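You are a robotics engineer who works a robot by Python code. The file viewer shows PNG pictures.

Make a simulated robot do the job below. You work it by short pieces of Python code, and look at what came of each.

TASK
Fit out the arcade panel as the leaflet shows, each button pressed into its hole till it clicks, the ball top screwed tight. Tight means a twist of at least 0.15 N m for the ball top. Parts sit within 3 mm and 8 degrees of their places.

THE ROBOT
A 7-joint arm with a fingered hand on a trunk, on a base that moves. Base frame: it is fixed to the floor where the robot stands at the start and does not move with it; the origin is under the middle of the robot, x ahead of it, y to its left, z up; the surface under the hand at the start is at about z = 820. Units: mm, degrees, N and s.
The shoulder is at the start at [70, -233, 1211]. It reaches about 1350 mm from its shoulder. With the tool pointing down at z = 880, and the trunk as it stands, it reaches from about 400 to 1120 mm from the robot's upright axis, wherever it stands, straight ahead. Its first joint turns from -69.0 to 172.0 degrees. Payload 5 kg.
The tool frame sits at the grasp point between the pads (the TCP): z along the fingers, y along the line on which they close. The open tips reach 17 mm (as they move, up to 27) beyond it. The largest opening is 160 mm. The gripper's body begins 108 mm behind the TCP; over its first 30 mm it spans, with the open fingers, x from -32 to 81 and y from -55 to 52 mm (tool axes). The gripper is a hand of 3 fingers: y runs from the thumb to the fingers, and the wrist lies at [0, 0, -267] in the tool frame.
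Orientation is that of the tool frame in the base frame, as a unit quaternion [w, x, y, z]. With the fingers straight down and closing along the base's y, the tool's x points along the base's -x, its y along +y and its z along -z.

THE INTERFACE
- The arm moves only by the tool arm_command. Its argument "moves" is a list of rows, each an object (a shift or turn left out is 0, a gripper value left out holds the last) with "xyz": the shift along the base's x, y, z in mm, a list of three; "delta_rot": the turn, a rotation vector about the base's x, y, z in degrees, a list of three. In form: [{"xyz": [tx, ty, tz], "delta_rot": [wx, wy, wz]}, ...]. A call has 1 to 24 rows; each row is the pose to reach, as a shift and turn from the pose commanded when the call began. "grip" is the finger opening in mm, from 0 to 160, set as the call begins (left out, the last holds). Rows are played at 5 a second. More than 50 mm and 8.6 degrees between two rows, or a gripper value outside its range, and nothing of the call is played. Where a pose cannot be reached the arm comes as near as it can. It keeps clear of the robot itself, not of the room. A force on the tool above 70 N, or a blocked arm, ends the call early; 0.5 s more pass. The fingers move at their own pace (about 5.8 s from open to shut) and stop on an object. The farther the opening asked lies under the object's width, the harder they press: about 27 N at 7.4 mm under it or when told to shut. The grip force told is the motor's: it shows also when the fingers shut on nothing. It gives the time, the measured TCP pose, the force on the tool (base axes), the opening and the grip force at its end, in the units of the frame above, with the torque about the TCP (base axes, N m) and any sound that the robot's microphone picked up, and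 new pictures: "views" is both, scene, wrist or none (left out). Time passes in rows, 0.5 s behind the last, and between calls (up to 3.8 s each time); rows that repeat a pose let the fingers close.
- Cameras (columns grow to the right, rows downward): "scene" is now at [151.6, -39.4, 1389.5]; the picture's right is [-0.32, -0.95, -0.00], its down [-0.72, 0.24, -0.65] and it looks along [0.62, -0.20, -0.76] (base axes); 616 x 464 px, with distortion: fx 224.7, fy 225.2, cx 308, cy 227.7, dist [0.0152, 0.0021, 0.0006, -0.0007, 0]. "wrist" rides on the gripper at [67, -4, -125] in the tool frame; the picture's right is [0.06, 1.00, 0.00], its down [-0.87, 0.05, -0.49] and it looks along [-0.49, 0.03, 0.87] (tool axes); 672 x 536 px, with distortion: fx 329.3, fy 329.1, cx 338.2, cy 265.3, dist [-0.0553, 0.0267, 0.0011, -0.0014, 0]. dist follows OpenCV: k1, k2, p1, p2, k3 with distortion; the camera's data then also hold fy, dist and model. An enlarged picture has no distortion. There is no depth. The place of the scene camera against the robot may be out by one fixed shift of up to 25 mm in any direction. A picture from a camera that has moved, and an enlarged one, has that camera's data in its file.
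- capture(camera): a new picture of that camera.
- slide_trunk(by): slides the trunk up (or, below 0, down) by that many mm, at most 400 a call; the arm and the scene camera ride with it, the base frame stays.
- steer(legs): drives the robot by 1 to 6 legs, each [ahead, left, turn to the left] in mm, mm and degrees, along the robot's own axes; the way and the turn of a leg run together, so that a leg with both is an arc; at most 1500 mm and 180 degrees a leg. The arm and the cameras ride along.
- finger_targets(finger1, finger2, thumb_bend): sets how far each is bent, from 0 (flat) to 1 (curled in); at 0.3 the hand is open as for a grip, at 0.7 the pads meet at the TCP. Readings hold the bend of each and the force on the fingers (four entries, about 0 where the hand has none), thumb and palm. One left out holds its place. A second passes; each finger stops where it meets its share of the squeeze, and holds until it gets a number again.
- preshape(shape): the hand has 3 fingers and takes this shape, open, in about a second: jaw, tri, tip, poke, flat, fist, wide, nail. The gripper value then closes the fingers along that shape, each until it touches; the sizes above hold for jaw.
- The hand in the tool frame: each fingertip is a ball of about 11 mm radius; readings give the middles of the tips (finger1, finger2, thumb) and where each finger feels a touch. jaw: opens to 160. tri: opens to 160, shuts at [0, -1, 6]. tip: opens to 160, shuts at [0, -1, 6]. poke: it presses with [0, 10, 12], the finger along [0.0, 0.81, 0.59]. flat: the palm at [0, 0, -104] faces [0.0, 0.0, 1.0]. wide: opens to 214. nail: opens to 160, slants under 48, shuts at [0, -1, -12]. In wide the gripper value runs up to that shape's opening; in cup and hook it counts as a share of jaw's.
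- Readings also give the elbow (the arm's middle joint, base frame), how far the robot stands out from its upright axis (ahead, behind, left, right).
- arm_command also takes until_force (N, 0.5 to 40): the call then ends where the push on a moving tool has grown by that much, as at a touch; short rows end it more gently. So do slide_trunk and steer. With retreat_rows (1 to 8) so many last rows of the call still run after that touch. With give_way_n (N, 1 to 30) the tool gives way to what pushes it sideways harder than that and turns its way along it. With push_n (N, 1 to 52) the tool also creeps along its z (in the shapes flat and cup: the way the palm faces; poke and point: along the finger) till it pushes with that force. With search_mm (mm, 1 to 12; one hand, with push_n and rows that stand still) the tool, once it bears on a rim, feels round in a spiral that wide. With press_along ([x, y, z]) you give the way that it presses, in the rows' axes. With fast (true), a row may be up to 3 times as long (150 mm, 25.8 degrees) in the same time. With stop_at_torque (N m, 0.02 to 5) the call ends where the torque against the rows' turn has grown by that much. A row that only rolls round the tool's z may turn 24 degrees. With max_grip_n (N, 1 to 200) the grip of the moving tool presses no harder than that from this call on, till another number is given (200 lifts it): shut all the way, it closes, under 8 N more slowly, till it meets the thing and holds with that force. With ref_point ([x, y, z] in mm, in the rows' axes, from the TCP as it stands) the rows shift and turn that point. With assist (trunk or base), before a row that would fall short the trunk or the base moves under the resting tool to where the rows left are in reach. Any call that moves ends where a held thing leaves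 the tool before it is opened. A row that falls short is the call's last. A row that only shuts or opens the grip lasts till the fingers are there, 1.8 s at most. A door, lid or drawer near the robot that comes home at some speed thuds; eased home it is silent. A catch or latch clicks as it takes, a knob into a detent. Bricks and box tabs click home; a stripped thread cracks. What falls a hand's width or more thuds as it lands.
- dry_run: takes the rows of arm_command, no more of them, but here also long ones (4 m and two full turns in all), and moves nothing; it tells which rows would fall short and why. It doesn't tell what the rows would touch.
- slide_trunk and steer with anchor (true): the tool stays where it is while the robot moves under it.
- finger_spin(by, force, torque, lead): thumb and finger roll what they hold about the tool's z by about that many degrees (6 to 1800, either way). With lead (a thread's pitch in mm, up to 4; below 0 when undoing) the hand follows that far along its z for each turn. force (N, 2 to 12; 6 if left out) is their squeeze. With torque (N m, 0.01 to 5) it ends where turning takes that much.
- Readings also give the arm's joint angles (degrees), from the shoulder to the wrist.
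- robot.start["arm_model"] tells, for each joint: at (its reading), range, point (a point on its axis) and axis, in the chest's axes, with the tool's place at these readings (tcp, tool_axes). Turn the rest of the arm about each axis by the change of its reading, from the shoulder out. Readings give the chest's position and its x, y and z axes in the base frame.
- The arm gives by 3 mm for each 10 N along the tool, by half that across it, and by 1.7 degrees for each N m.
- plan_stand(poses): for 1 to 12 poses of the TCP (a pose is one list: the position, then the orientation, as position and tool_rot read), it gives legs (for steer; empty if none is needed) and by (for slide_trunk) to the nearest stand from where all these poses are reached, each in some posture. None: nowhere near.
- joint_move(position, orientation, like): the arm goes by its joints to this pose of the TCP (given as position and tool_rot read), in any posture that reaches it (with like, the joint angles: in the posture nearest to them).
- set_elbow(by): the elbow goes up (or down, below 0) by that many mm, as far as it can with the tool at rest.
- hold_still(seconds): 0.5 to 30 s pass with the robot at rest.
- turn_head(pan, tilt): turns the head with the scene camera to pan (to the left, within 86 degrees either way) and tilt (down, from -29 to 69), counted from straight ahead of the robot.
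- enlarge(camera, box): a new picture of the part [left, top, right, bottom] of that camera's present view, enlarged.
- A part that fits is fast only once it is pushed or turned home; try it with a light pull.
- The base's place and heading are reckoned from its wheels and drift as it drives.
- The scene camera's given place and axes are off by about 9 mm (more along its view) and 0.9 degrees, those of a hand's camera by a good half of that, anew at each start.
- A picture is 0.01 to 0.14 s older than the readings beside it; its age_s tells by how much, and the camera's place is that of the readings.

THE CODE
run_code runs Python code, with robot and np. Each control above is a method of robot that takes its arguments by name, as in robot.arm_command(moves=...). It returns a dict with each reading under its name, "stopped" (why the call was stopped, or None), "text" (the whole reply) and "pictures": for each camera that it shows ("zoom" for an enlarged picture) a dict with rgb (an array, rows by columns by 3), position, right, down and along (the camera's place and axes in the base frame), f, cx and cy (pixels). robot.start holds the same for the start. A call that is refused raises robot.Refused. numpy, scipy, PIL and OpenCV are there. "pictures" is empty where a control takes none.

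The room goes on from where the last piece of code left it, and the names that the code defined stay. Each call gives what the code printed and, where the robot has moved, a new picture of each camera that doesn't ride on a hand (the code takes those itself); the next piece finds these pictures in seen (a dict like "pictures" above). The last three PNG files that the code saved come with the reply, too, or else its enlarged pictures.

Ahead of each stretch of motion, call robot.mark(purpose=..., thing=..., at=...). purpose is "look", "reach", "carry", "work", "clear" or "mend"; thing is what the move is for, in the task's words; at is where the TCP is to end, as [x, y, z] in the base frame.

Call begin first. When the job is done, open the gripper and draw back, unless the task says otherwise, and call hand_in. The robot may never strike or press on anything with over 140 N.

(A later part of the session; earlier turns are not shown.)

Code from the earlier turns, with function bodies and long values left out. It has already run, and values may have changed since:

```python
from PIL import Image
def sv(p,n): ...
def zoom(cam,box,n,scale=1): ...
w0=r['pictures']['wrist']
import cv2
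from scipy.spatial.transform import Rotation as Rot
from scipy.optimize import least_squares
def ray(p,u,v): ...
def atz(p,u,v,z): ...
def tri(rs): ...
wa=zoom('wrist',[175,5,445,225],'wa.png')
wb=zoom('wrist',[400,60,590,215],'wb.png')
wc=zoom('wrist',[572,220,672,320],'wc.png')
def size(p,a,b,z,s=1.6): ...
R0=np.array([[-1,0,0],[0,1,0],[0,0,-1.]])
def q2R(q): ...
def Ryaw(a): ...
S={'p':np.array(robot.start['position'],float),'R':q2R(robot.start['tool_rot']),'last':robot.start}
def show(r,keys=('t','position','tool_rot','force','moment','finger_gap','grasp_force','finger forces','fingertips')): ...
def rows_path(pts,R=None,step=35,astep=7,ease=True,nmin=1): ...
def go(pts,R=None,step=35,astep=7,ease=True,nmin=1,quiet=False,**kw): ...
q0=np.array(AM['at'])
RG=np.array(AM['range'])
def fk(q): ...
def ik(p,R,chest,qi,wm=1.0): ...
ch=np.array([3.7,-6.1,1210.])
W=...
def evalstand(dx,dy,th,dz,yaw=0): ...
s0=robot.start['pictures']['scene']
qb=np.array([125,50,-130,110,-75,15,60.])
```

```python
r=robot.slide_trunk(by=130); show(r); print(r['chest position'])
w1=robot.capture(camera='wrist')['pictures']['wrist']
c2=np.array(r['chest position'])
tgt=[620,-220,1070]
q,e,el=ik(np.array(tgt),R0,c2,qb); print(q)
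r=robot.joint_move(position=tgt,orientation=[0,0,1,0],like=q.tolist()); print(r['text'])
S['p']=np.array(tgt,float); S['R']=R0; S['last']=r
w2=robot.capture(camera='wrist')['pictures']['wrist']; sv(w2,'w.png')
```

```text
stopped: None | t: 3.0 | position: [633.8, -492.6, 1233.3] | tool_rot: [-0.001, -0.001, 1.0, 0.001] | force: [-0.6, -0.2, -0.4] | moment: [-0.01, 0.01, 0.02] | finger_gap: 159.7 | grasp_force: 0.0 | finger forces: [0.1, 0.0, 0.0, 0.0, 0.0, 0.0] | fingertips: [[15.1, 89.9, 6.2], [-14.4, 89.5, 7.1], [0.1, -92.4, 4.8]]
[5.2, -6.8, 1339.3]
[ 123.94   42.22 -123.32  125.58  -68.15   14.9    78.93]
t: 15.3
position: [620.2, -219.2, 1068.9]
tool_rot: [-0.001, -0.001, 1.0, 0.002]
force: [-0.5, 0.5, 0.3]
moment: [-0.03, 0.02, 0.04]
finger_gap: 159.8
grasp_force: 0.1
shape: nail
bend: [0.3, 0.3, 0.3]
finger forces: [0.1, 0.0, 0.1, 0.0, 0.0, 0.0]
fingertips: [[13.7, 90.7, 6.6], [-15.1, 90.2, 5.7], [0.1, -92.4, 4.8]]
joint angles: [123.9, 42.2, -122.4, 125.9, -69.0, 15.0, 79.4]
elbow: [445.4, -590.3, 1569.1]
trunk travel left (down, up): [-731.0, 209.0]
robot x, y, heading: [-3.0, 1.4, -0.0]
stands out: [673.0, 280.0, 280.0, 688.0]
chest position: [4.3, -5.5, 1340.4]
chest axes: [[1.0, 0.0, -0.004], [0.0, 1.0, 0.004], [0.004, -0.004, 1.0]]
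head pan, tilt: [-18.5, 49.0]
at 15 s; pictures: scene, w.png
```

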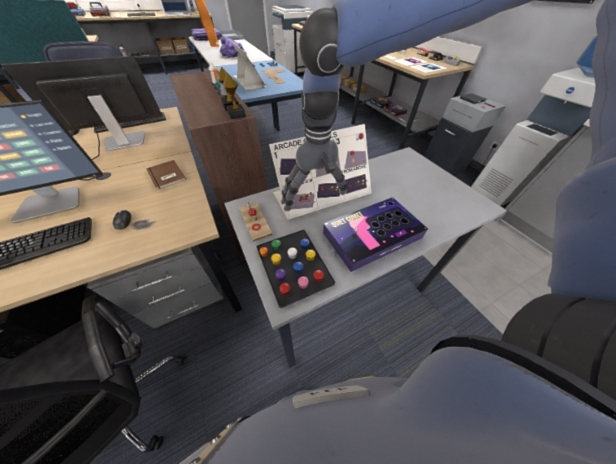

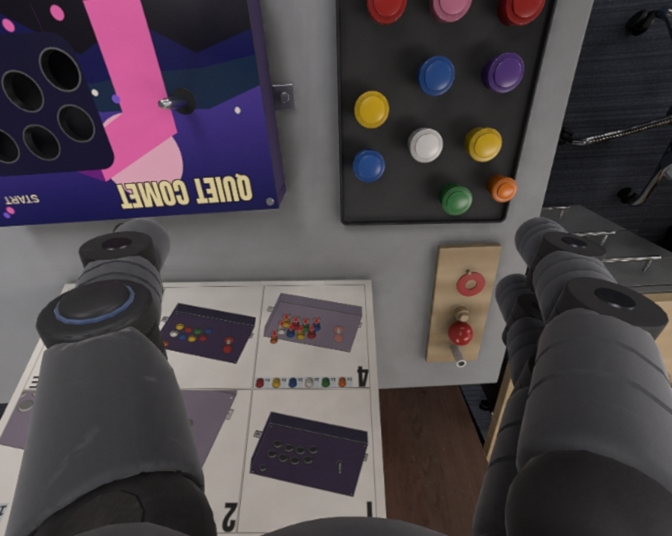

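```python
w2a=zoom('wrist',[0,30,250,230],'a.png')
w2b=zoom('wrist',[300,0,580,224],'b.png')
w2c=zoom('wrist',[390,255,540,375],'c.png',1.5)
for z in (w2,w2a,w2b,w2c): print(z['position'],np.round(z['along'],4).tolist(),np.round(z['right'],4).tolist())
```

```text
[ 553.2 -225.6 1194.4] [0.4881, 0.0337, -0.8721] [-0.0629, 0.998, 0.0033]
[ 553.2 -225.6 1194.4] [0.4881, 0.0337, -0.8721] [-0.0629, 0.998, 0.0033]
[ 553.2 -225.6 1194.4] [0.4881, 0.0337, -0.8721] [-0.0629, 0.998, 0.0033]
[ 553.2 -225.6 1194.4] [0.4881, 0.0337, -0.8721] [-0.0629, 0.998, 0.0033]
at 15 s; pictures: a.png, b.png, c.png
```

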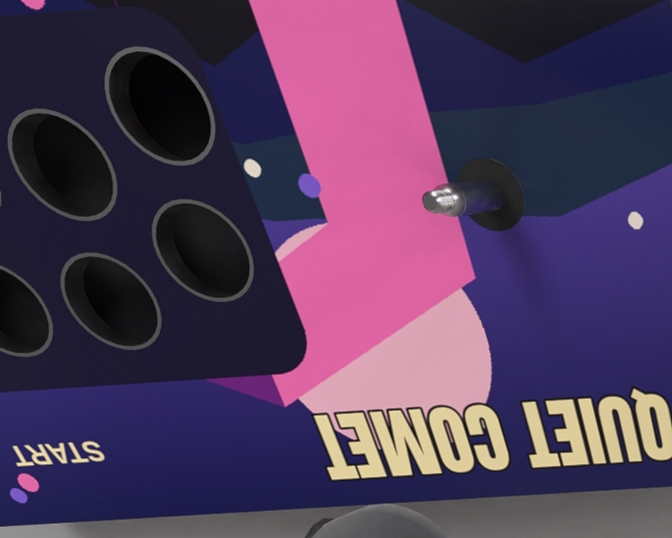

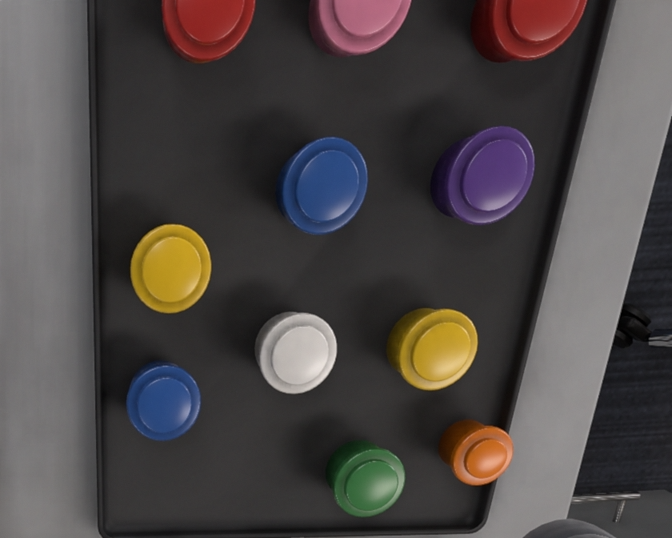

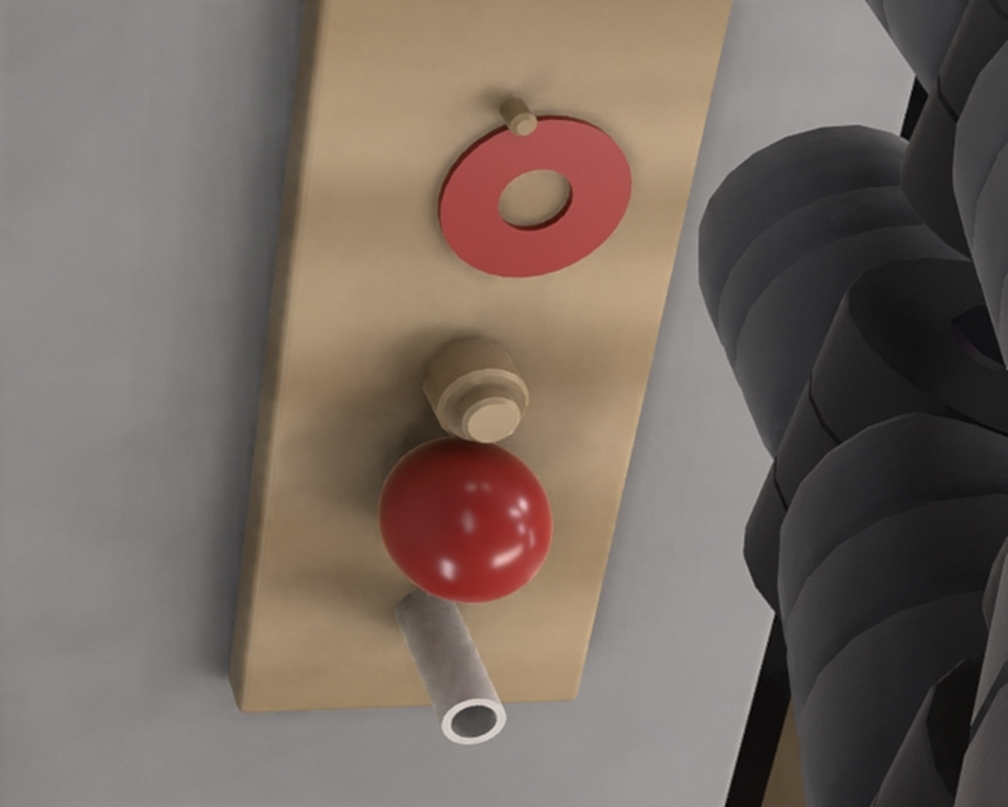

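```python
print('washer',*tri([ray(w2c,535/1.5,199/1.5),ray(wc,499,296)]))
print('shaft top',*tri([ray(w2a,431,202),ray(wb,324,180)]))
print('dot',*tri([ray(w2a,635.5,220),ray(wb,418,198)]))
r=go([[690,-90,990],[750,-42,930],[778,-32,895]],step=21,grip=48)
print(r['joint angles'])
def wshot(n='w.png'):
    p=robot.capture(camera='wrist')['pictures']['wrist']; 
    if n: sv(p,n)
    return p
w3=wshot(); r3=r
```

```text
washer [775.82 -34.45 832.34] [1.4730926206429182, 1.473092620642619]
shaft top [ 576.26 -359.68  917.22] [1.506314805073199, 1.5063148050731736]
dot [ 580.74 -312.27  875.65] [1.5530906520551264, 1.553090652055148]
stopped: None | t: 19.5 | position: [778.2, -33.4, 895.1] | tool_rot: [-0.002, -0.001, 1.0, 0.0] | force: [-0.1, -0.6, 0.3] | moment: [0.0, -0.02, 0.02] | finger_gap: 48.7 | grasp_force: 0.0 | finger forces: [0.0, 0.0, 0.1, 0.0, 0.0, 0.0] | fingertips: [[14.7, 34.0, -11.3], [-15.0, 33.9, -11.3], [0.2, -36.8, -12.7]]
   >> joints allow a turn about the tool's z of: [100.0, -260.0]
[104.5, 17.2, -122.9, 96.3, -60.4, 10.5, 77.7]
at 19 s; pictures: scene, w.png
```

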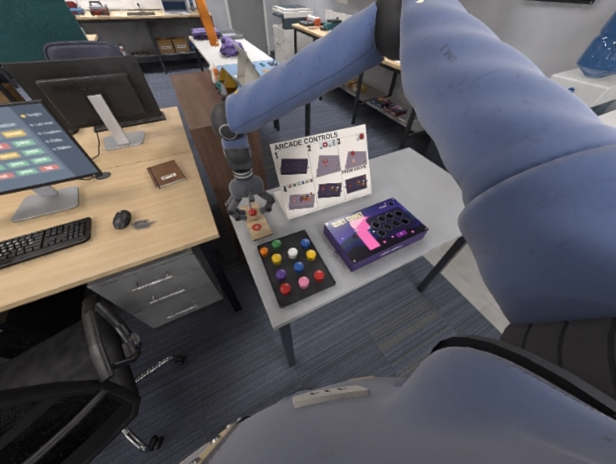

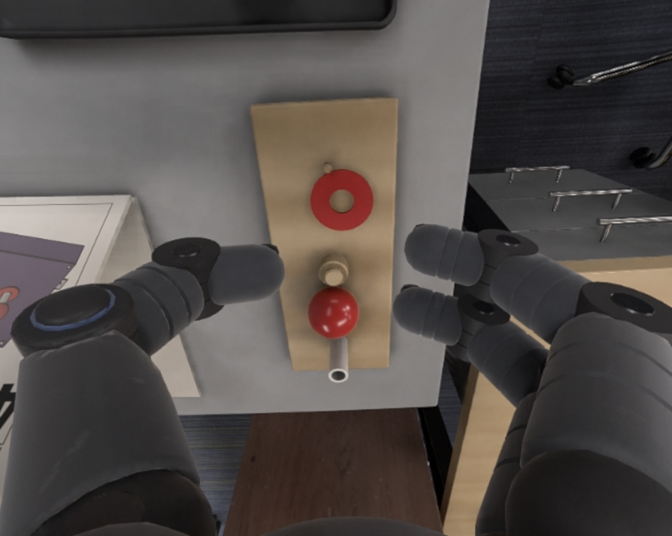

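```python
w3a=zoom('wrist',[270,140,410,252],'a.png',1.5)
w3b=zoom('wrist',[200,190,480,414],'b.png',1.5)
w3c=zoom('wrist',[260,270,410,390],'c.png',1.5)
s3=zoom('scene',[220,188,290,243],'d.png',1.5)
```

```text
at 19 s; pictures: b.png, c.png, d.png
```

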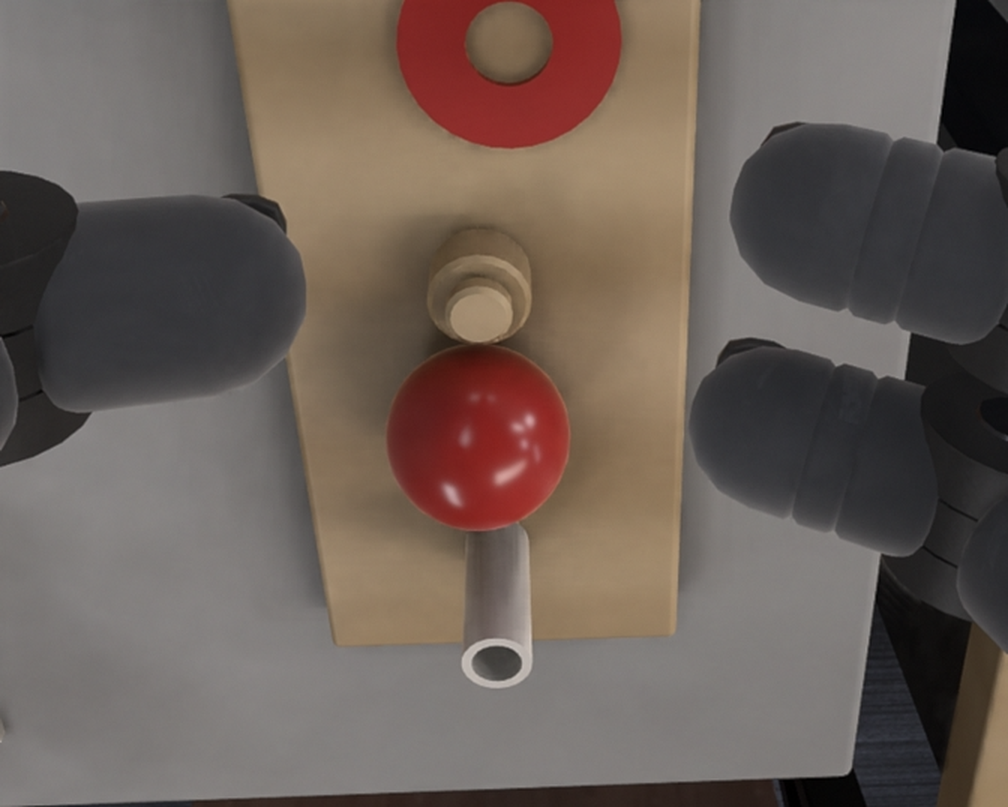

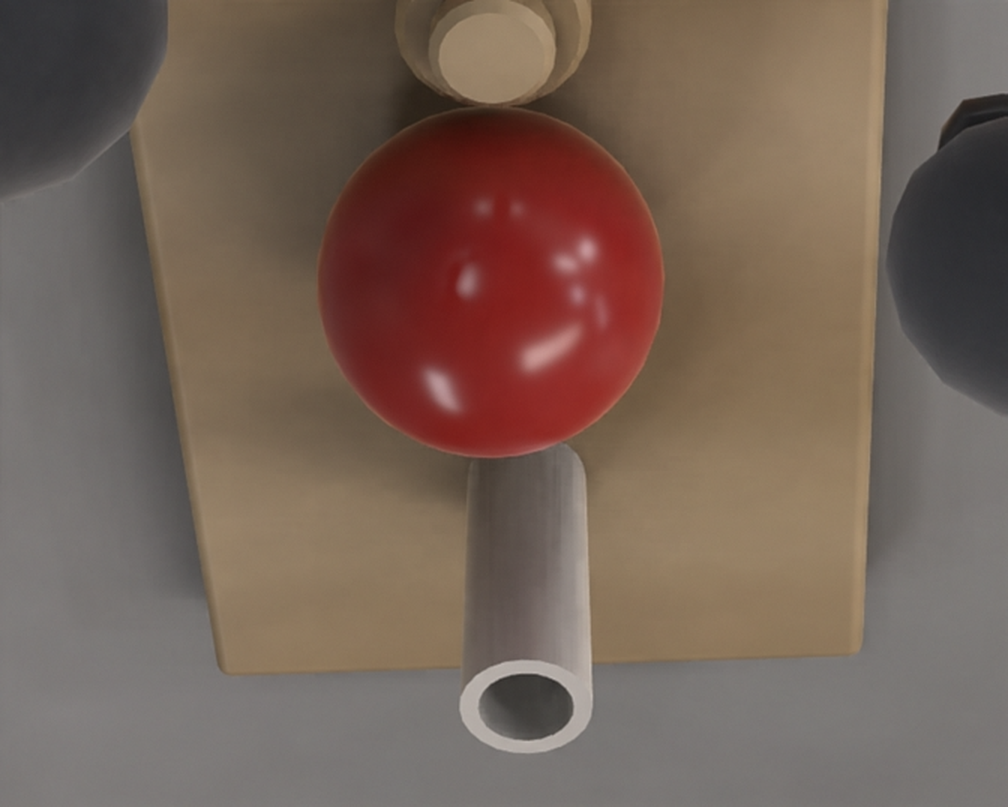

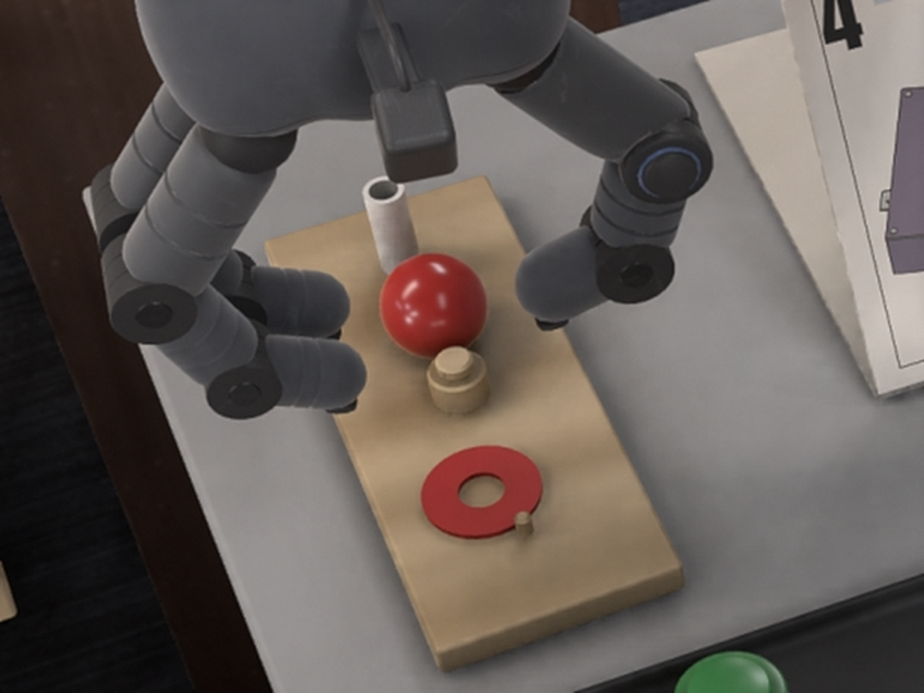

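View /workdir/runs/start0/a.png

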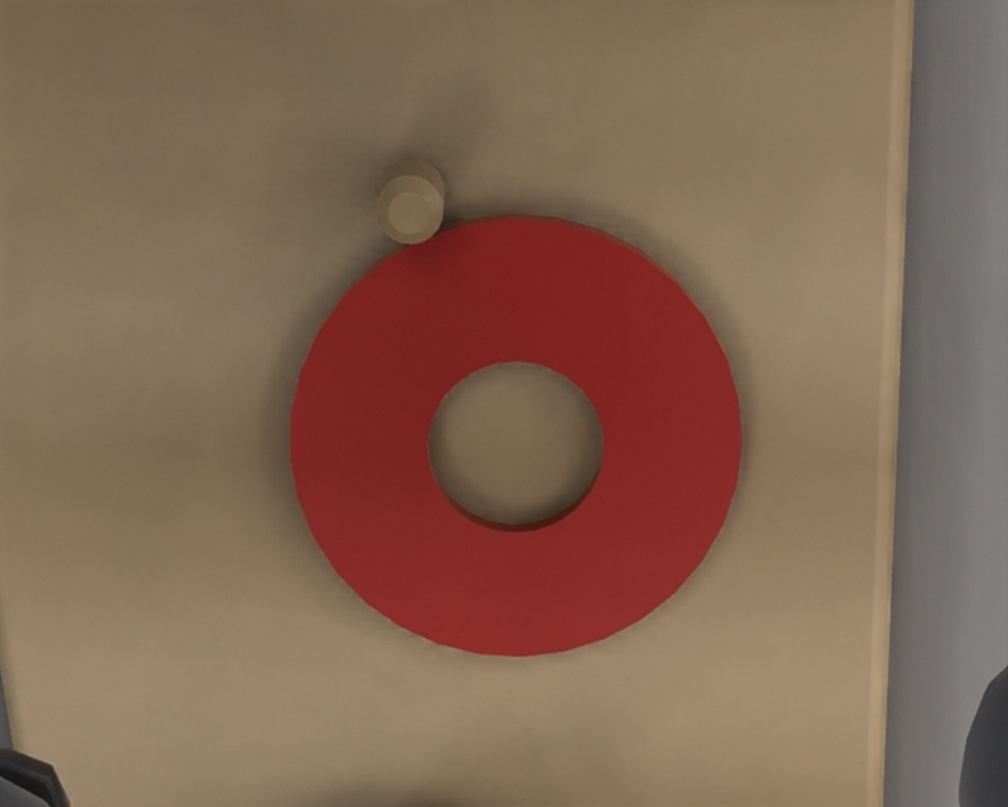

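```python
from scipy.ndimage import map_coordinates, gaussian_filter
from PIL import ImageDraw
CAL={'r':np.zeros(3),'t':np.zeros(3)}
def pose(p,cal=None):
    cal=cal or CAL
    Rc=np.array([p['right'],p['down'],p['along']]).T; U,_,Vt=np.linalg.svd(Rc); Rc=U@Vt
    return np.array(p['position'])+Rc@cal['t'], Rc@Rot.from_rotvec(cal['r'],degrees=True).as_matrix()
def nrm(p,uv):
    uv=np.atleast_2d(np.array(uv,float))
    if 'dist' in p:
        K=np.array([[p['f'],0,p['cx']],[0,p['fy'],p['cy']],[0,0,1.]]); xy=cv2.undistortPoints(uv[:,None,:],K,np.array(p['dist'],float))[:,0]
    else: xy=(uv-[p['cx'],p['cy']])/p['f']
    d=np.c_[xy,np.ones(len(xy))]; return d/np.linalg.norm(d,axis=1)[:,None]
def proj(p,X,cal=None):
    o,Rc=pose(p,cal); c=(np.atleast_2d(X)-o)@Rc
    if 'dist' in p:
        K=np.array([[p['f'],0,p['cx']],[0,p['fy'],p['cy']],[0,0,1.]]); return cv2.projectPoints(c,np.zeros(3),np.zeros(3),K,np.array(p['dist'],float))[0][:,0]
    return c[:,:2]/c[:,2:]*p['f']+[p['cx'],p['cy']]
def cray(p,u,v,s=1):
    o,Rc=pose(p); return o,Rc@nrm(p,[(u+.5)/s-.5,(v+.5)/s-.5])[0]
def catz(p,u,v,z,s=1):
    o,d=cray(p,u,v,s); return o+d*(z-o[2])/d[2]
def S15(u,v): return ((u+.5)/1.5-.5,(v+.5)/1.5-.5)
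OBS=[('washer',0,wc,(499,296)),('washer',2,w2c,S15(535.5,200)),('washer',3,w3a,S15(516,447)),
('peg',0,wc,(521,239)),('peg',2,w2c,S15(524,125)),('peg',3,w3a,S15(409,213)),
('ped',2,w2c,S15(492,422)),('ped',3,w3c,S15(490,59)),
('slv',2,w2c,S15(473.5,720.5)),('slv',3,w3c,S15(526,706)),
('ball',2,w2c,S15(465,519)),('ball',3,w3c,S15(491,281)),
('shaft',0,wb,(324,180)),('shaft',2,w2a,(431,202)),
('dot',0,wb,(418,198)),('dot',2,w2a,(635.5,220)),
('dot2',0,wa,(548,231)),('dot2',2,w2a,(252.5,168)),
('dot3',0,wb,(61.5,159)),('dot3',2,w2a,(309,185.5)),
('dot4',0,wa,(258,487.5)),('dot4',2,w2a,(28,483)),
('n1',0,wa,(494,182)),('n1',2,w2a,(161,107)),
('f2',0,wa,(388.5,339)),('f2',2,w2a,(112,302))]
TIPS=[(3,w3b,r3,2,[S15(*x) for x in [(305,290),(302,262),(290,238),(301,325),(285,358),(256,379),(255,207)]]),
(3,w3b,r3,0,[S15(*x) for x in [(730,205),(735,180),(752,155),(740,250),(760,278),(790,296),(785,131)]]),
(3,w3b,r3,1,[S15(*x) for x in [(690,420),(697,388),(718,365),(697,460),(720,488),(750,505),(750,348)]])]
def bundle(OBS,TIPS,verbose=True):
    names=sorted({o[0] for o in OBS}); views=sorted({o[1] for o in OBS}|{t[0] for t in TIPS})
    X0=[tri([cray(o[2],*o[3]) for o in OBS if o[0]==n])[0] for n in names]
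    D=[nrm(o[2],o[3])[0] for o in OBS]; DT=[nrm(t[1],t[4]) for t in TIPS]
    def f(x,sp=False):
        cal={'r':x[:3],'t':x[3:6]}; rad=x[6:8]; vp=x[8:8+6*len(views)].reshape(-1,6); X=x[8+6*len(views):].reshape(-1,3); res=[]
        for o,d in zip(OBS,D):
            oo,Rc=pose(o[2],cal); v=vp[views.index(o[1])]; Rc=Rot.from_rotvec(v[:3],degrees=True).as_matrix()@Rc; oo=oo+v[3:]
            c=(X[names.index(o[0])]-oo)@Rc; res+=list((c[:2]/c[2]-d[:2]/d[2])/0.0008)
        rt=[]
        for t,d in zip(TIPS,DT):
            oo,Rc=pose(t[1],cal); c=np.array(t[2]['position'])+q2R(t[2]['tool_rot'])@np.array(t[2]['fingertips'][t[3]])
            rt+=list((np.linalg.norm(np.cross(c-oo,d@Rc.T),axis=1)-rad[int(t[3]==2)])/0.6)
        if sp: return np.array(res),np.array(rt)*0.6
        return np.r_[res,rt,x[:3]/0.5,x[3:6]/4,(rad-11)/1,(vp[:,:3]/0.08).ravel(),(vp[:,3:]/0.4).ravel()]
    s=least_squares(f,np.r_[np.zeros(6),11,11,np.zeros(6*len(views)),np.ravel(X0)]); x=s.x
    sd=np.sqrt(np.diag(np.linalg.inv(s.jac.T@s.jac)))
    X=dict(zip(names,x[8+6*len(views):].reshape(-1,3)))
    if verbose:
        print('cal',x[:8],'sd',sd[:8]); print(x[8:8+6*len(views)].reshape(-1,6)); print(*f(x,True),sep='\n')
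        for n in X: print(n,X[n])
    return {'r':x[:3],'t':x[3:6]},X
cal,X=bundle(OBS,TIPS); CAL.update(cal)
```

```text
cal [-0.29  0.08 -0.44 -2.41 -3.98 -6.3  10.51 12.24] sd [0.25 0.13 0.17 0.62 0.6  1.68 0.39 0.54]
[[-0.05  0.03 -0.06 -0.18 -0.16 -0.01]
 [ 0.05 -0.06  0.08  0.36  0.2  -0.02]
 [-0.    0.01 -0.   -0.17 -0.04  0.03]]
[-0.13  0.09  0.43 -0.3  -0.14  0.1  -0.22  0.49  0.04  0.19  0.07 -0.28 -0.06  0.21  0.03 -0.1  -0.03 -0.3   0.01  0.15  0.01 -0.07 -0.01  0.04
  0.   -0.12 -0.    0.11  0.01 -0.4  -0.01  0.35  0.01 -0.29 -0.01  0.26  0.   -0.07 -0.    0.07  0.    0.15 -0.   -0.14 -0.    0.06  0.   -0.05
 -0.    0.02  0.   -0.02]
[ 0.07  0.22  0.07  0.22  0.38 -0.14 -0.38  0.24  0.36  0.13 -0.12 -0.2  -0.42 -0.1   0.14  0.24 -0.21  0.26  0.   -0.12 -0.39]
ball [843.1  -34.62 847.37]
dot [ 576.13 -315.66  877.65]
dot2 [ 569.52 -440.25  877.63]
dot3 [ 573.36 -422.92  877.85]
dot4 [ 686.98 -560.5   877.9 ]
f2 [ 615.78 -502.53  877.37]
n1 [ 553.99 -464.36  877.38]
ped [816.1  -36.4  848.55]
peg [750.72 -44.13 838.85]
shaft [ 571.76 -363.2   919.7 ]
slv [883.6  -28.13 865.19]
washer [770.73 -34.26 833.6 ]
at 19 s; pictures: none, as the robot has not moved
```

```python
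for p,r in ((w0,robot.start),(w2,None),(w3,r3),(w3b,r3)):
    if r is None: r={'position':[620.2,-219.2,1068.9],'tool_rot':[-0.001,-0.001,1.0,0.002]}
    R=q2R(r['tool_rot']); Rc=np.array([p['right'],p['down'],p['along']]).T
    print(R.T@(p['position']-np.array(r['position'])), Rot.from_matrix(R.T@Rc).as_rotvec(degrees=True))
r=robot.capture(camera='wrist'); print(r.keys(), r['text'])
```

```text
[  67.51   -5.02 -124.71] [-23.6  -22.13  84.41]
[  67.26   -5.76 -125.39] [-23.51 -22.18  84.43]
[  65.11   -3.87 -124.34] [-23.65 -22.33  84.36]
[  65.11   -3.87 -124.34] [-23.65 -22.33  84.36]
dict_keys(['stopped', 'text', 'taken', 'pictures']) taken
at 19 s; pictures: none, as the robot has not moved
```

```python
print(r['pictures']['wrist']['position'],w3['position'])
r=robot.hold_still(seconds=0.5); show(r); print(r['joint angles'],r['chest position'],r['chest axes'])
p=wshot(None); print(p['position'])
def fkr(r):
    a,b,_=fk(np.array(r['joint angles'])); C=np.array(r['chest axes']).T
    return np.array(r['chest position'])+C@a
print(fkr(r),fkr(r3),fkr(robot.start))
```

```text
[ 713.6  -37.4 1019.7] [ 713.6  -37.4 1019.7]
stopped: None | t: 20.0 | position: [776.8, -31.3, 895.1] | tool_rot: [-0.001, -0.001, 1.0, 0.0] | force: [0.1, 0.1, -0.4] | moment: [-0.02, -0.01, 0.02] | finger_gap: 48.7 | grasp_force: 0.1 | finger forces: [0.1, 0.1, 0.0, 0.0, 0.0, 0.0] | fingertips: [[14.7, 34.0, -11.3], [-15.0, 33.9, -11.3], [0.2, -36.8, -12.7]]
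   >> mean force: [0.09, -0.17, 0.04]
[104.5, 17.3, -122.9, 96.4, -60.3, 10.4, 77.8] [7.7, -2.6, 1339.6] [[1.0, 0.0001, -0.0053], [0.0, 1.0, 0.0025], [0.0053, -0.0025, 1.0]]
[ 711.2  -37.  1019.1]
[776.74 -27.48 896.21] [776.88 -27.22 896.23] [ 629.52 -486.03 1109.8 ]
at 20 s; pictures: scene
```

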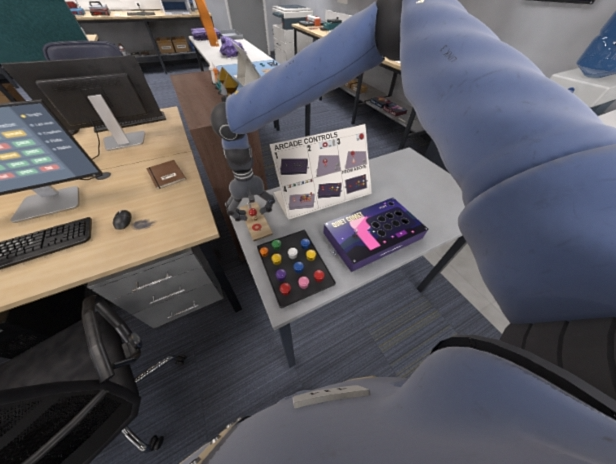

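```python
g=lambda p: cv2.cvtColor(p['rgb'],cv2.COLOR_RGB2GRAY).astype(np.float32)[20:235,230:420]
print(cv2.phaseCorrelate(g(w3),g(p)))
RCT=Rot.from_rotvec([-23.58,-22.2,84.40],degrees=True).as_matrix(); TCT=np.array([66.8,-4.4,-124.8])
def tag(p,ps=None):
    Rc=np.array([p['right'],p['down'],p['along']]).T; U,_,Vt=np.linalg.svd(Rc); Rc=U@Vt
    p['TR']=Rc@RCT.T
    if ps is None: ps=[S['p'],S['p'],S['last']['position']]
    p['TP']=np.mean([np.array(p['position'])-p['TR']@TCT]+[np.array(x,float) for x in ps],axis=0); return p
def pose(p,cal=None):
    cal=cal or CAL
    if 'TR' not in p: return np.array(p['position']),np.array([p['right'],p['down'],p['along']]).T
    Rc=p['TR']@RCT
    return p['TP']+p['TR']@TCT+Rc@cal['t'], Rc@Rot.from_rotvec(cal['r'],degrees=True).as_matrix()
for z in (w0,wa,wb,wc): tag(z,[robot.start['position'],[633.1,-491,1105.2]])
for z in (w2,w2a,w2b,w2c): tag(z,[[620,-220,1070],[620.2,-219.2,1068.9]])
for z in (w3,w3a,w3b,w3c): tag(z,[S['p'],S['p'],r3['position'],r['position'],[778,-32.5,894.3]])
import inspect
def bundle(OBS,TIPS,verbose=True,ZP={}):
    names=sorted({o[0] for o in OBS}); views=sorted({o[1] for o in OBS})
    X0=[tri([cray(o[2],*o[3]) for o in OBS if o[0]==n])[0] for n in names]
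    D=[nrm(o[2],o[3])[0] for o in OBS]; DT=[nrm(t[1],t[4]) for t in TIPS]
    def f(x,sp=False):
        cal={'r':x[:3],'t':x[3:6]}; rad=x[6:8]; vp=x[8:8+6*len(views)].reshape(-1,6); X=x[8+6*len(views):].reshape(-1,3); res=[]
        for o,d in zip(OBS,D):
            oo,Rc=pose(o[2],cal); v=vp[views.index(o[1])]; Rc=Rot.from_rotvec(v[:3],degrees=True).as_matrix()@Rc; oo=oo+v[3:]
            c=(X[names.index(o[0])]-oo)@Rc; res+=list((c[:2]/c[2]-d[:2]/d[2])/0.0008)
        rt=[]
        for t,d in zip(TIPS,DT):
            oo,Rc=pose(t[1],cal); c=t[1]['TP']+t[1]['TR']@np.array(t[2]['fingertips'][t[3]])
            rt+=list((np.linalg.norm(np.cross(c-oo,d@Rc.T),axis=1)-rad[int(t[3]==2)])/0.6)
        if sp: return np.array(res),np.array(rt)*0.6
        return np.r_[res,rt,x[:3]/0.5,x[3:6]/4,(rad-11)/1,(vp[:,:3]/0.08).ravel(),(vp[:,3:]/0.5).ravel(),[(X[names.index(k)][2]-v)/0.7 for k,v in ZP.items()]]
    s=least_squares(f,np.r_[np.zeros(6),11,11,np.zeros(6*len(views)),np.ravel(X0)]); x=s.x
    sd=np.sqrt(np.diag(np.linalg.inv(s.jac.T@s.jac)))
    X=dict(zip(names,x[8+6*len(views):].reshape(-1,3)))
    if verbose:
        print('cal',x[:8],'sd',sd[:8]); print(x[8:8+6*len(views)].reshape(-1,6)); print(*f(x,True),sep='\n')
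        for n in X: print(n,X[n])
    return {'r':x[:3],'t':x[3:6]},X
cal,X=bundle(OBS,TIPS); CAL.update(cal)
def wshot(n='w.png'):
    p=tag(robot.capture(camera='wrist')['pictures']['wrist'])
    if n: sv(p,n)
    return p
def wzoom(box,n=None,scale=1.5):
    z=tag(robot.enlarge(camera='wrist',box=[int(round(b)) for b in box])['pictures']['zoom'])
    if n:
        im=Image.fromarray(z['rgb']); im.resize((int(im.width*scale),int(im.height*scale)),Image.LANCZOS).save(n)
    return z
```

```text
((-0.016931442125951435, 0.8158353054822243), 0.9791897664099564)
cal [ 0.03  0.19 -0.47 -2.41 -1.68 -5.54 10.5  12.15] sd [0.26 0.13 0.18 0.62 0.63 1.67 0.39 0.53]
[[-0.03  0.03 -0.03 -0.12 -0.12 -0.11]
 [ 0.04 -0.03  0.06  0.15  0.25  0.13]
 [-0.01  0.   -0.   -0.04 -0.13 -0.02]]
[-0.06 -0.15  0.42 -0.34 -0.17  0.22 -0.11  0.27 -0.    0.09  0.04 -0.15 -0.07  0.25  0.03 -0.11 -0.01 -0.07  0.    0.03 -0.    0.03  0.   -0.01
 -0.    0.16  0.   -0.14  0.   -0.15 -0.    0.13  0.01 -0.22 -0.01  0.2  -0.    0.02  0.   -0.01 -0.   -0.13  0.    0.11 -0.    0.12  0.   -0.1
  0.   -0.09 -0.    0.08]
[ 0.03  0.19  0.05  0.2   0.38 -0.1  -0.35  0.21  0.34  0.12 -0.14 -0.21 -0.39 -0.07  0.13  0.24 -0.18  0.24 -0.01 -0.12 -0.34]
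ball [842.42 -33.61 847.49]
dot [ 576.75 -314.37  878.16]
dot2 [ 570.33 -439.03  877.86]
dot3 [ 574.15 -421.69  878.1 ]
dot4 [ 688.02 -559.18  877.35]
f2 [ 616.7  -501.29  877.26]
n1 [ 554.82 -463.2   877.65]
ped [815.47 -35.43 848.84]
peg [750.19 -43.23 839.55]
shaft [ 572.7  -361.96  920.09]
slv [882.93 -27.1  865.05]
washer [770.11 -33.34 834.22]
at 20 s; pictures: none, as the robot has not moved
```

```python
robot.mark(purpose='reach',thing='dust washer',at=[770.2,-33.2,833])
r=go([[770.2,-33.2,865],[770.2,-33.2,839]],step=16)
def still(n,**kw):
    r=robot.arm_command(moves=[{'xyz':[0,0,0]}]*n,**kw); S['last']=r
    if r['stopped'] or 'push_n' in kw: S['p'][2]=r['position'][2]
    show(r); return r
r=still(5,push_n=3)
w4=wzoom([220,170,470,370],'a.png')
s4=zoom('scene',[225,200,285,245],'d.png',1.5)
```

```text
stopped: None | t: 21.3 | position: [771.4, -31.8, 838.8] | tool_rot: [-0.001, -0.001, 1.0, 0.0] | force: [0.2, 0.2, -0.1] | moment: [0.0, 0.03, 0.02] | finger_gap: 48.7 | grasp_force: 0.0 | finger forces: [0.0, 0.0, 0.0, 0.0, 0.1, 0.1] | fingertips: [[14.7, 34.0, -11.3], [-15.0, 33.9, -11.3], [0.2, -36.8, -12.7]]
   >> joints allow a turn about the tool's z of: [100.0, -260.0]
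stopped: None | t: 22.5 | position: [770.4, -32.8, 834.0] | tool_rot: [-0.001, -0.001, 1.0, 0.0] | force: [1.0, -0.2, 1.0] | moment: [0.0, -0.01, -0.01] | finger_gap: 48.7 | grasp_force: 0.0 | finger forces: [0.0, 0.0, 0.0, 0.0, 0.0, 0.0] | fingertips: [[14.7, 34.0, -11.3], [-15.0, 33.9, -11.3], [0.2, -36.8, -12.7]]
   >> mean force: [0.12, -0.03, 0.07]
   >> joints allow a turn about the tool's z of: [100.0, -260.0]
at 23 s; pictures: scene, a.png, d.png
```

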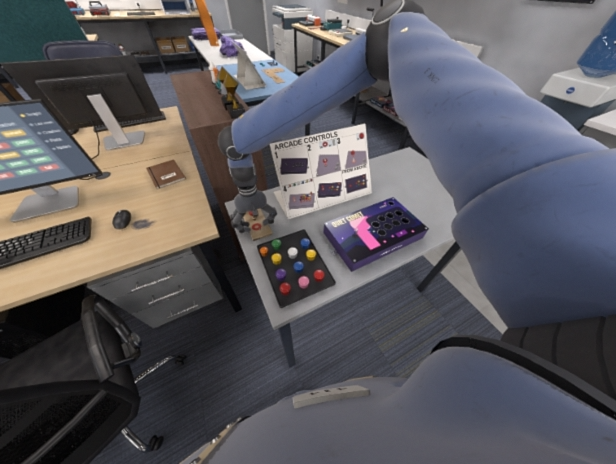

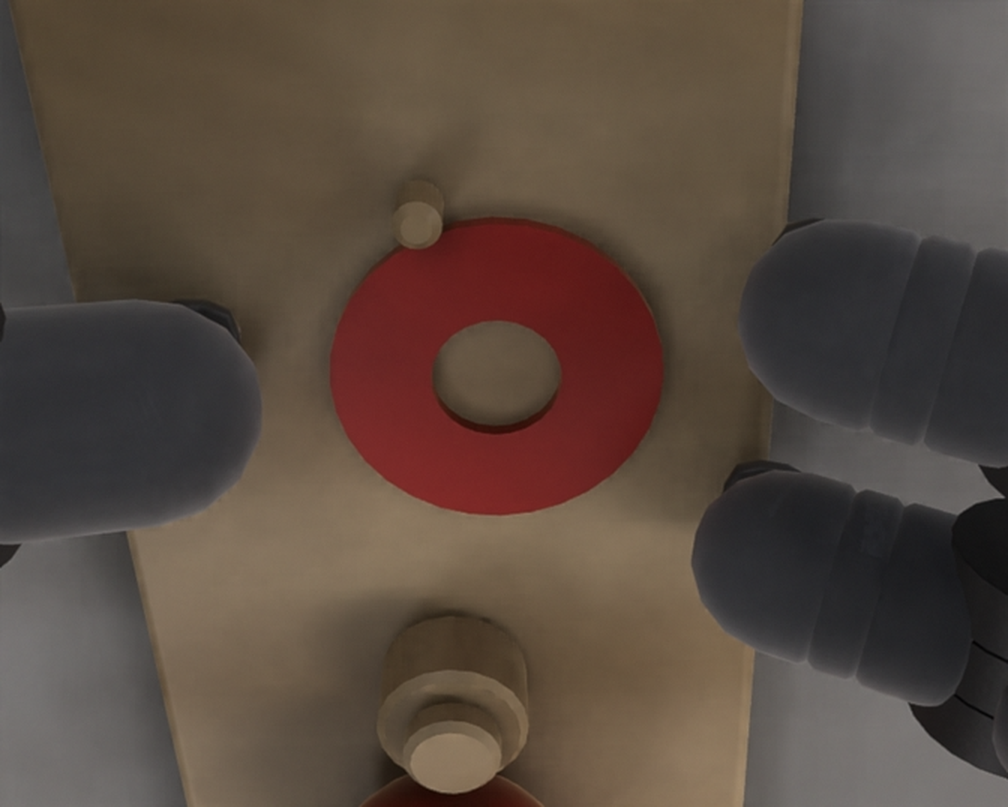

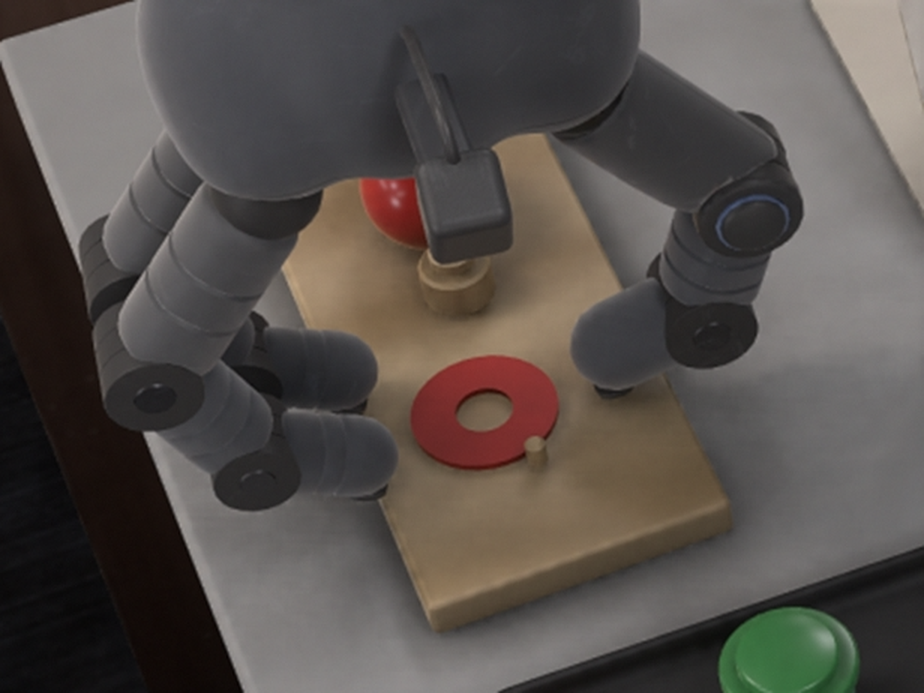

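```python
r=still(7,grip=40,push_n=3,max_grip_n=5)
print(r['text'].split('mean force')[1][:40])
r=still(14,grip=0,push_n=3,max_grip_n=5)
w5=wzoom([220,170,470,370],'a.png')
s4=zoom('scene',[225,200,285,245],'d.png',1.5)
```

```text
stopped: None | t: 24.7 | position: [769.0, -32.3, 830.4] | tool_rot: [-0.001, -0.001, 1.0, 0.001] | force: [-0.6, -0.1, 3.9] | moment: [0.04, 0.02, -0.01] | finger_gap: 40.1 | grasp_force: 0.0 | finger forces: [1.6, 1.7, 0.0, 0.0, 0.6, 0.0] | fingertips: [[14.0, 30.1, -11.9], [-14.6, 28.7, -12.4], [0.5, -32.5, -13.0]]
   >> mean force: [0.19, 0.25, 0.86]
   >> touch: [[14.7, 24.2, -1.7], [-15.4, 24.1, -1.5], [-0.2, -32.0, -1.5]]
   >> joints allow a turn about the tool's z of: [100.0, -260.0]
: [0.19, 0.25, 0.86]
moment: [0.04, 0.02
stopped: None | t: 28.5 | position: [770.6, -32.9, 830.6] | tool_rot: [-0.001, -0.001, 1.0, 0.0] | force: [-0.4, -0.2, 1.9] | moment: [0.02, -0.01, 0.03] | finger_gap: 26.5 | grasp_force: 4.9 | finger forces: [1.8, 2.9, 0.0, 0.1, 5.2, 0.0] | fingertips: [[15.5, 22.5, -12.6], [-15.0, 23.4, -13.0], [-0.9, -27.3, -13.2]]
   >> mean force: [-0.33, -0.09, 3.08]
   >> touch: [[9.2, 14.8, -1.7], [-9.1, 16.3, -2.5], [-1.6, -19.9, -1.9]]
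   >> joints allow a turn about the tool's z of: [100.0, -260.0]
at 29 s; pictures: scene, a.png, d.png
```

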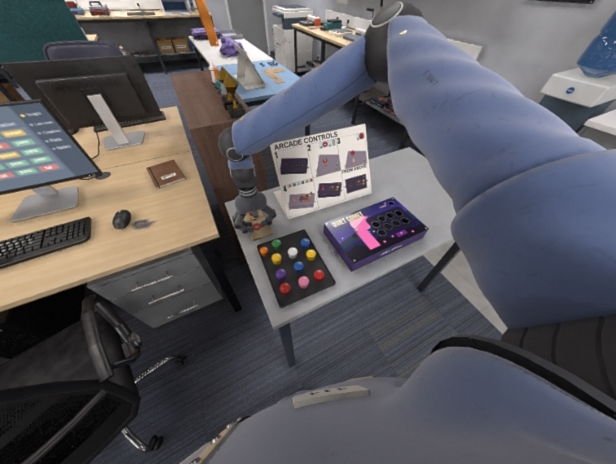

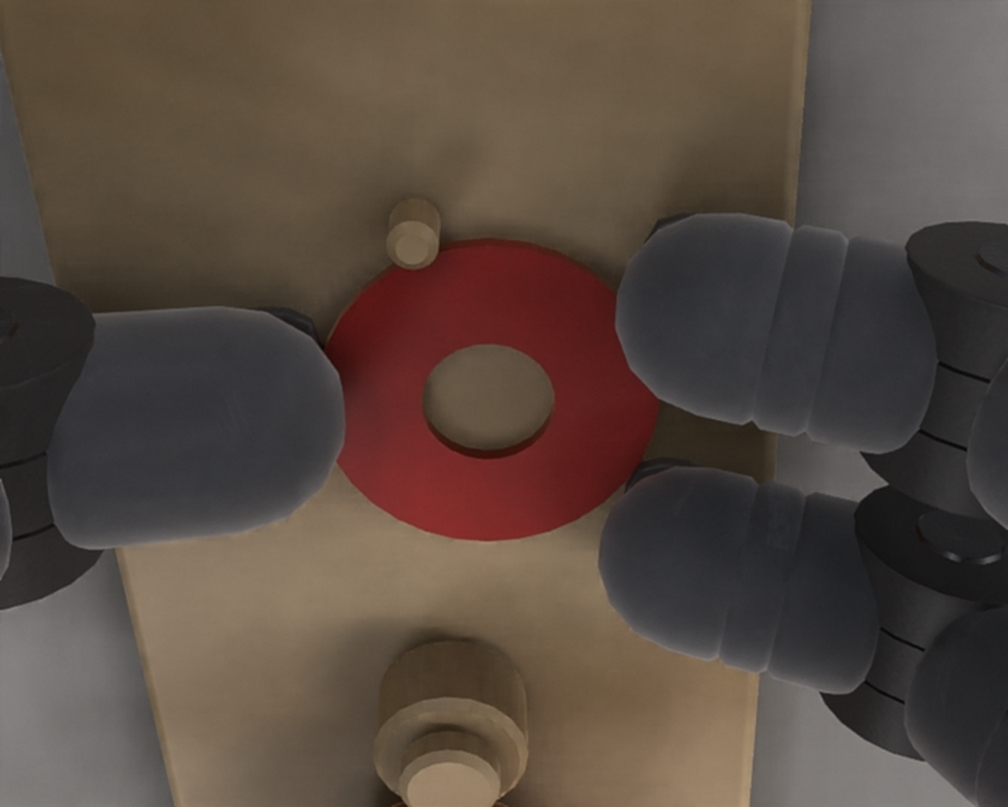

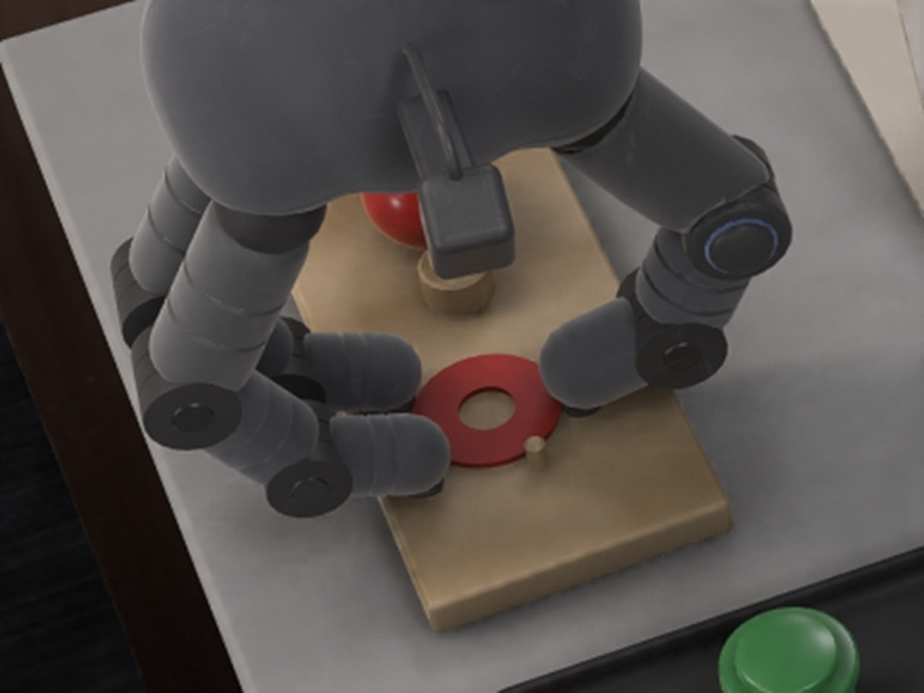

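```python
from scipy.interpolate import BSpline
def bez(ctrl,n=40):
    from math import comb
    C=np.array(ctrl,float); k=len(C)-1; t=np.linspace(0,1,n)[:,None]
    return sum(comb(k,i)*t**i*(1-t)**(k-i)*C[i] for i in range(k+1))
def play(P,Rs=None,quiet=False,**kw):
    rows=[]
    for i,p in enumerate(P):
        row={'xyz':(np.array(p,float)-S['p']).tolist()}
        if Rs is not None: row['delta_rot']=Rot.from_matrix(Rs[i]@S['R'].T).as_rotvec(degrees=True).tolist()
        rows.append(row)
    r=robot.arm_command(moves=rows,**kw); S['last']=r
    if r['stopped']: S['p']=np.array(r['position'],float)
    else:
        S['p']=np.array(P[-1],float)
        if Rs is not None: S['R']=Rs[-1]
    if not quiet: show(r)
    return r
def resample(P,v0,vmax,v1,acc=7):
    P=np.array(P,float); L=np.r_[0,np.cumsum(np.linalg.norm(np.diff(P,axis=0),axis=1))]
    n=1
    while True:
        i=np.arange(n); v=np.minimum(np.minimum(v0+acc*i,v1+acc*(n-1-i)),vmax)
        if v.sum()>=L[-1]: break
        n+=1
    s=np.cumsum(v)/v.sum()*L[-1]
    return np.array([np.interp(s,L,P[:,j]) for j in range(3)]).T
robot.mark(purpose='carry',thing='dust washer',at=[572.7,-361.5,878])
S['p'][2]=829.8
p0=S['p'].copy()
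P=[p0+[0,0,8*i] for i in (1,2,3)]
P+=list(resample(bez([P[-1],[770,-33,950],[620,-250,965],[572.7,-361.5,936]]),12,34,6))
print(len(P))
r=play(P)
w6=wshot(); w6a=wzoom([240,160,440,320],'a.png')
```

```text
19
stopped: None | t: 32.7 | position: [572.3, -361.0, 936.5] | tool_rot: [0.0, -0.001, 1.0, 0.001] | force: [0.5, -0.7, -1.2] | moment: [0.02, 0.01, -0.03] | finger_gap: 26.2 | grasp_force: 5.6 | finger forces: [2.0, 2.7, 0.1, 0.1, 4.0, 0.0] | fingertips: [[15.5, 22.5, -12.6], [-15.0, 23.4, -13.0], [-0.9, -27.3, -13.2]]
   >> touch: [[9.1, 15.1, -2.3], [-7.8, 17.5, -2.3], [-2.1, -18.9, -2.5]]
   >> joints allow a turn about the tool's z of: [100.0, -230.0]
at 33 s; pictures: scene, w.png, a.png
```

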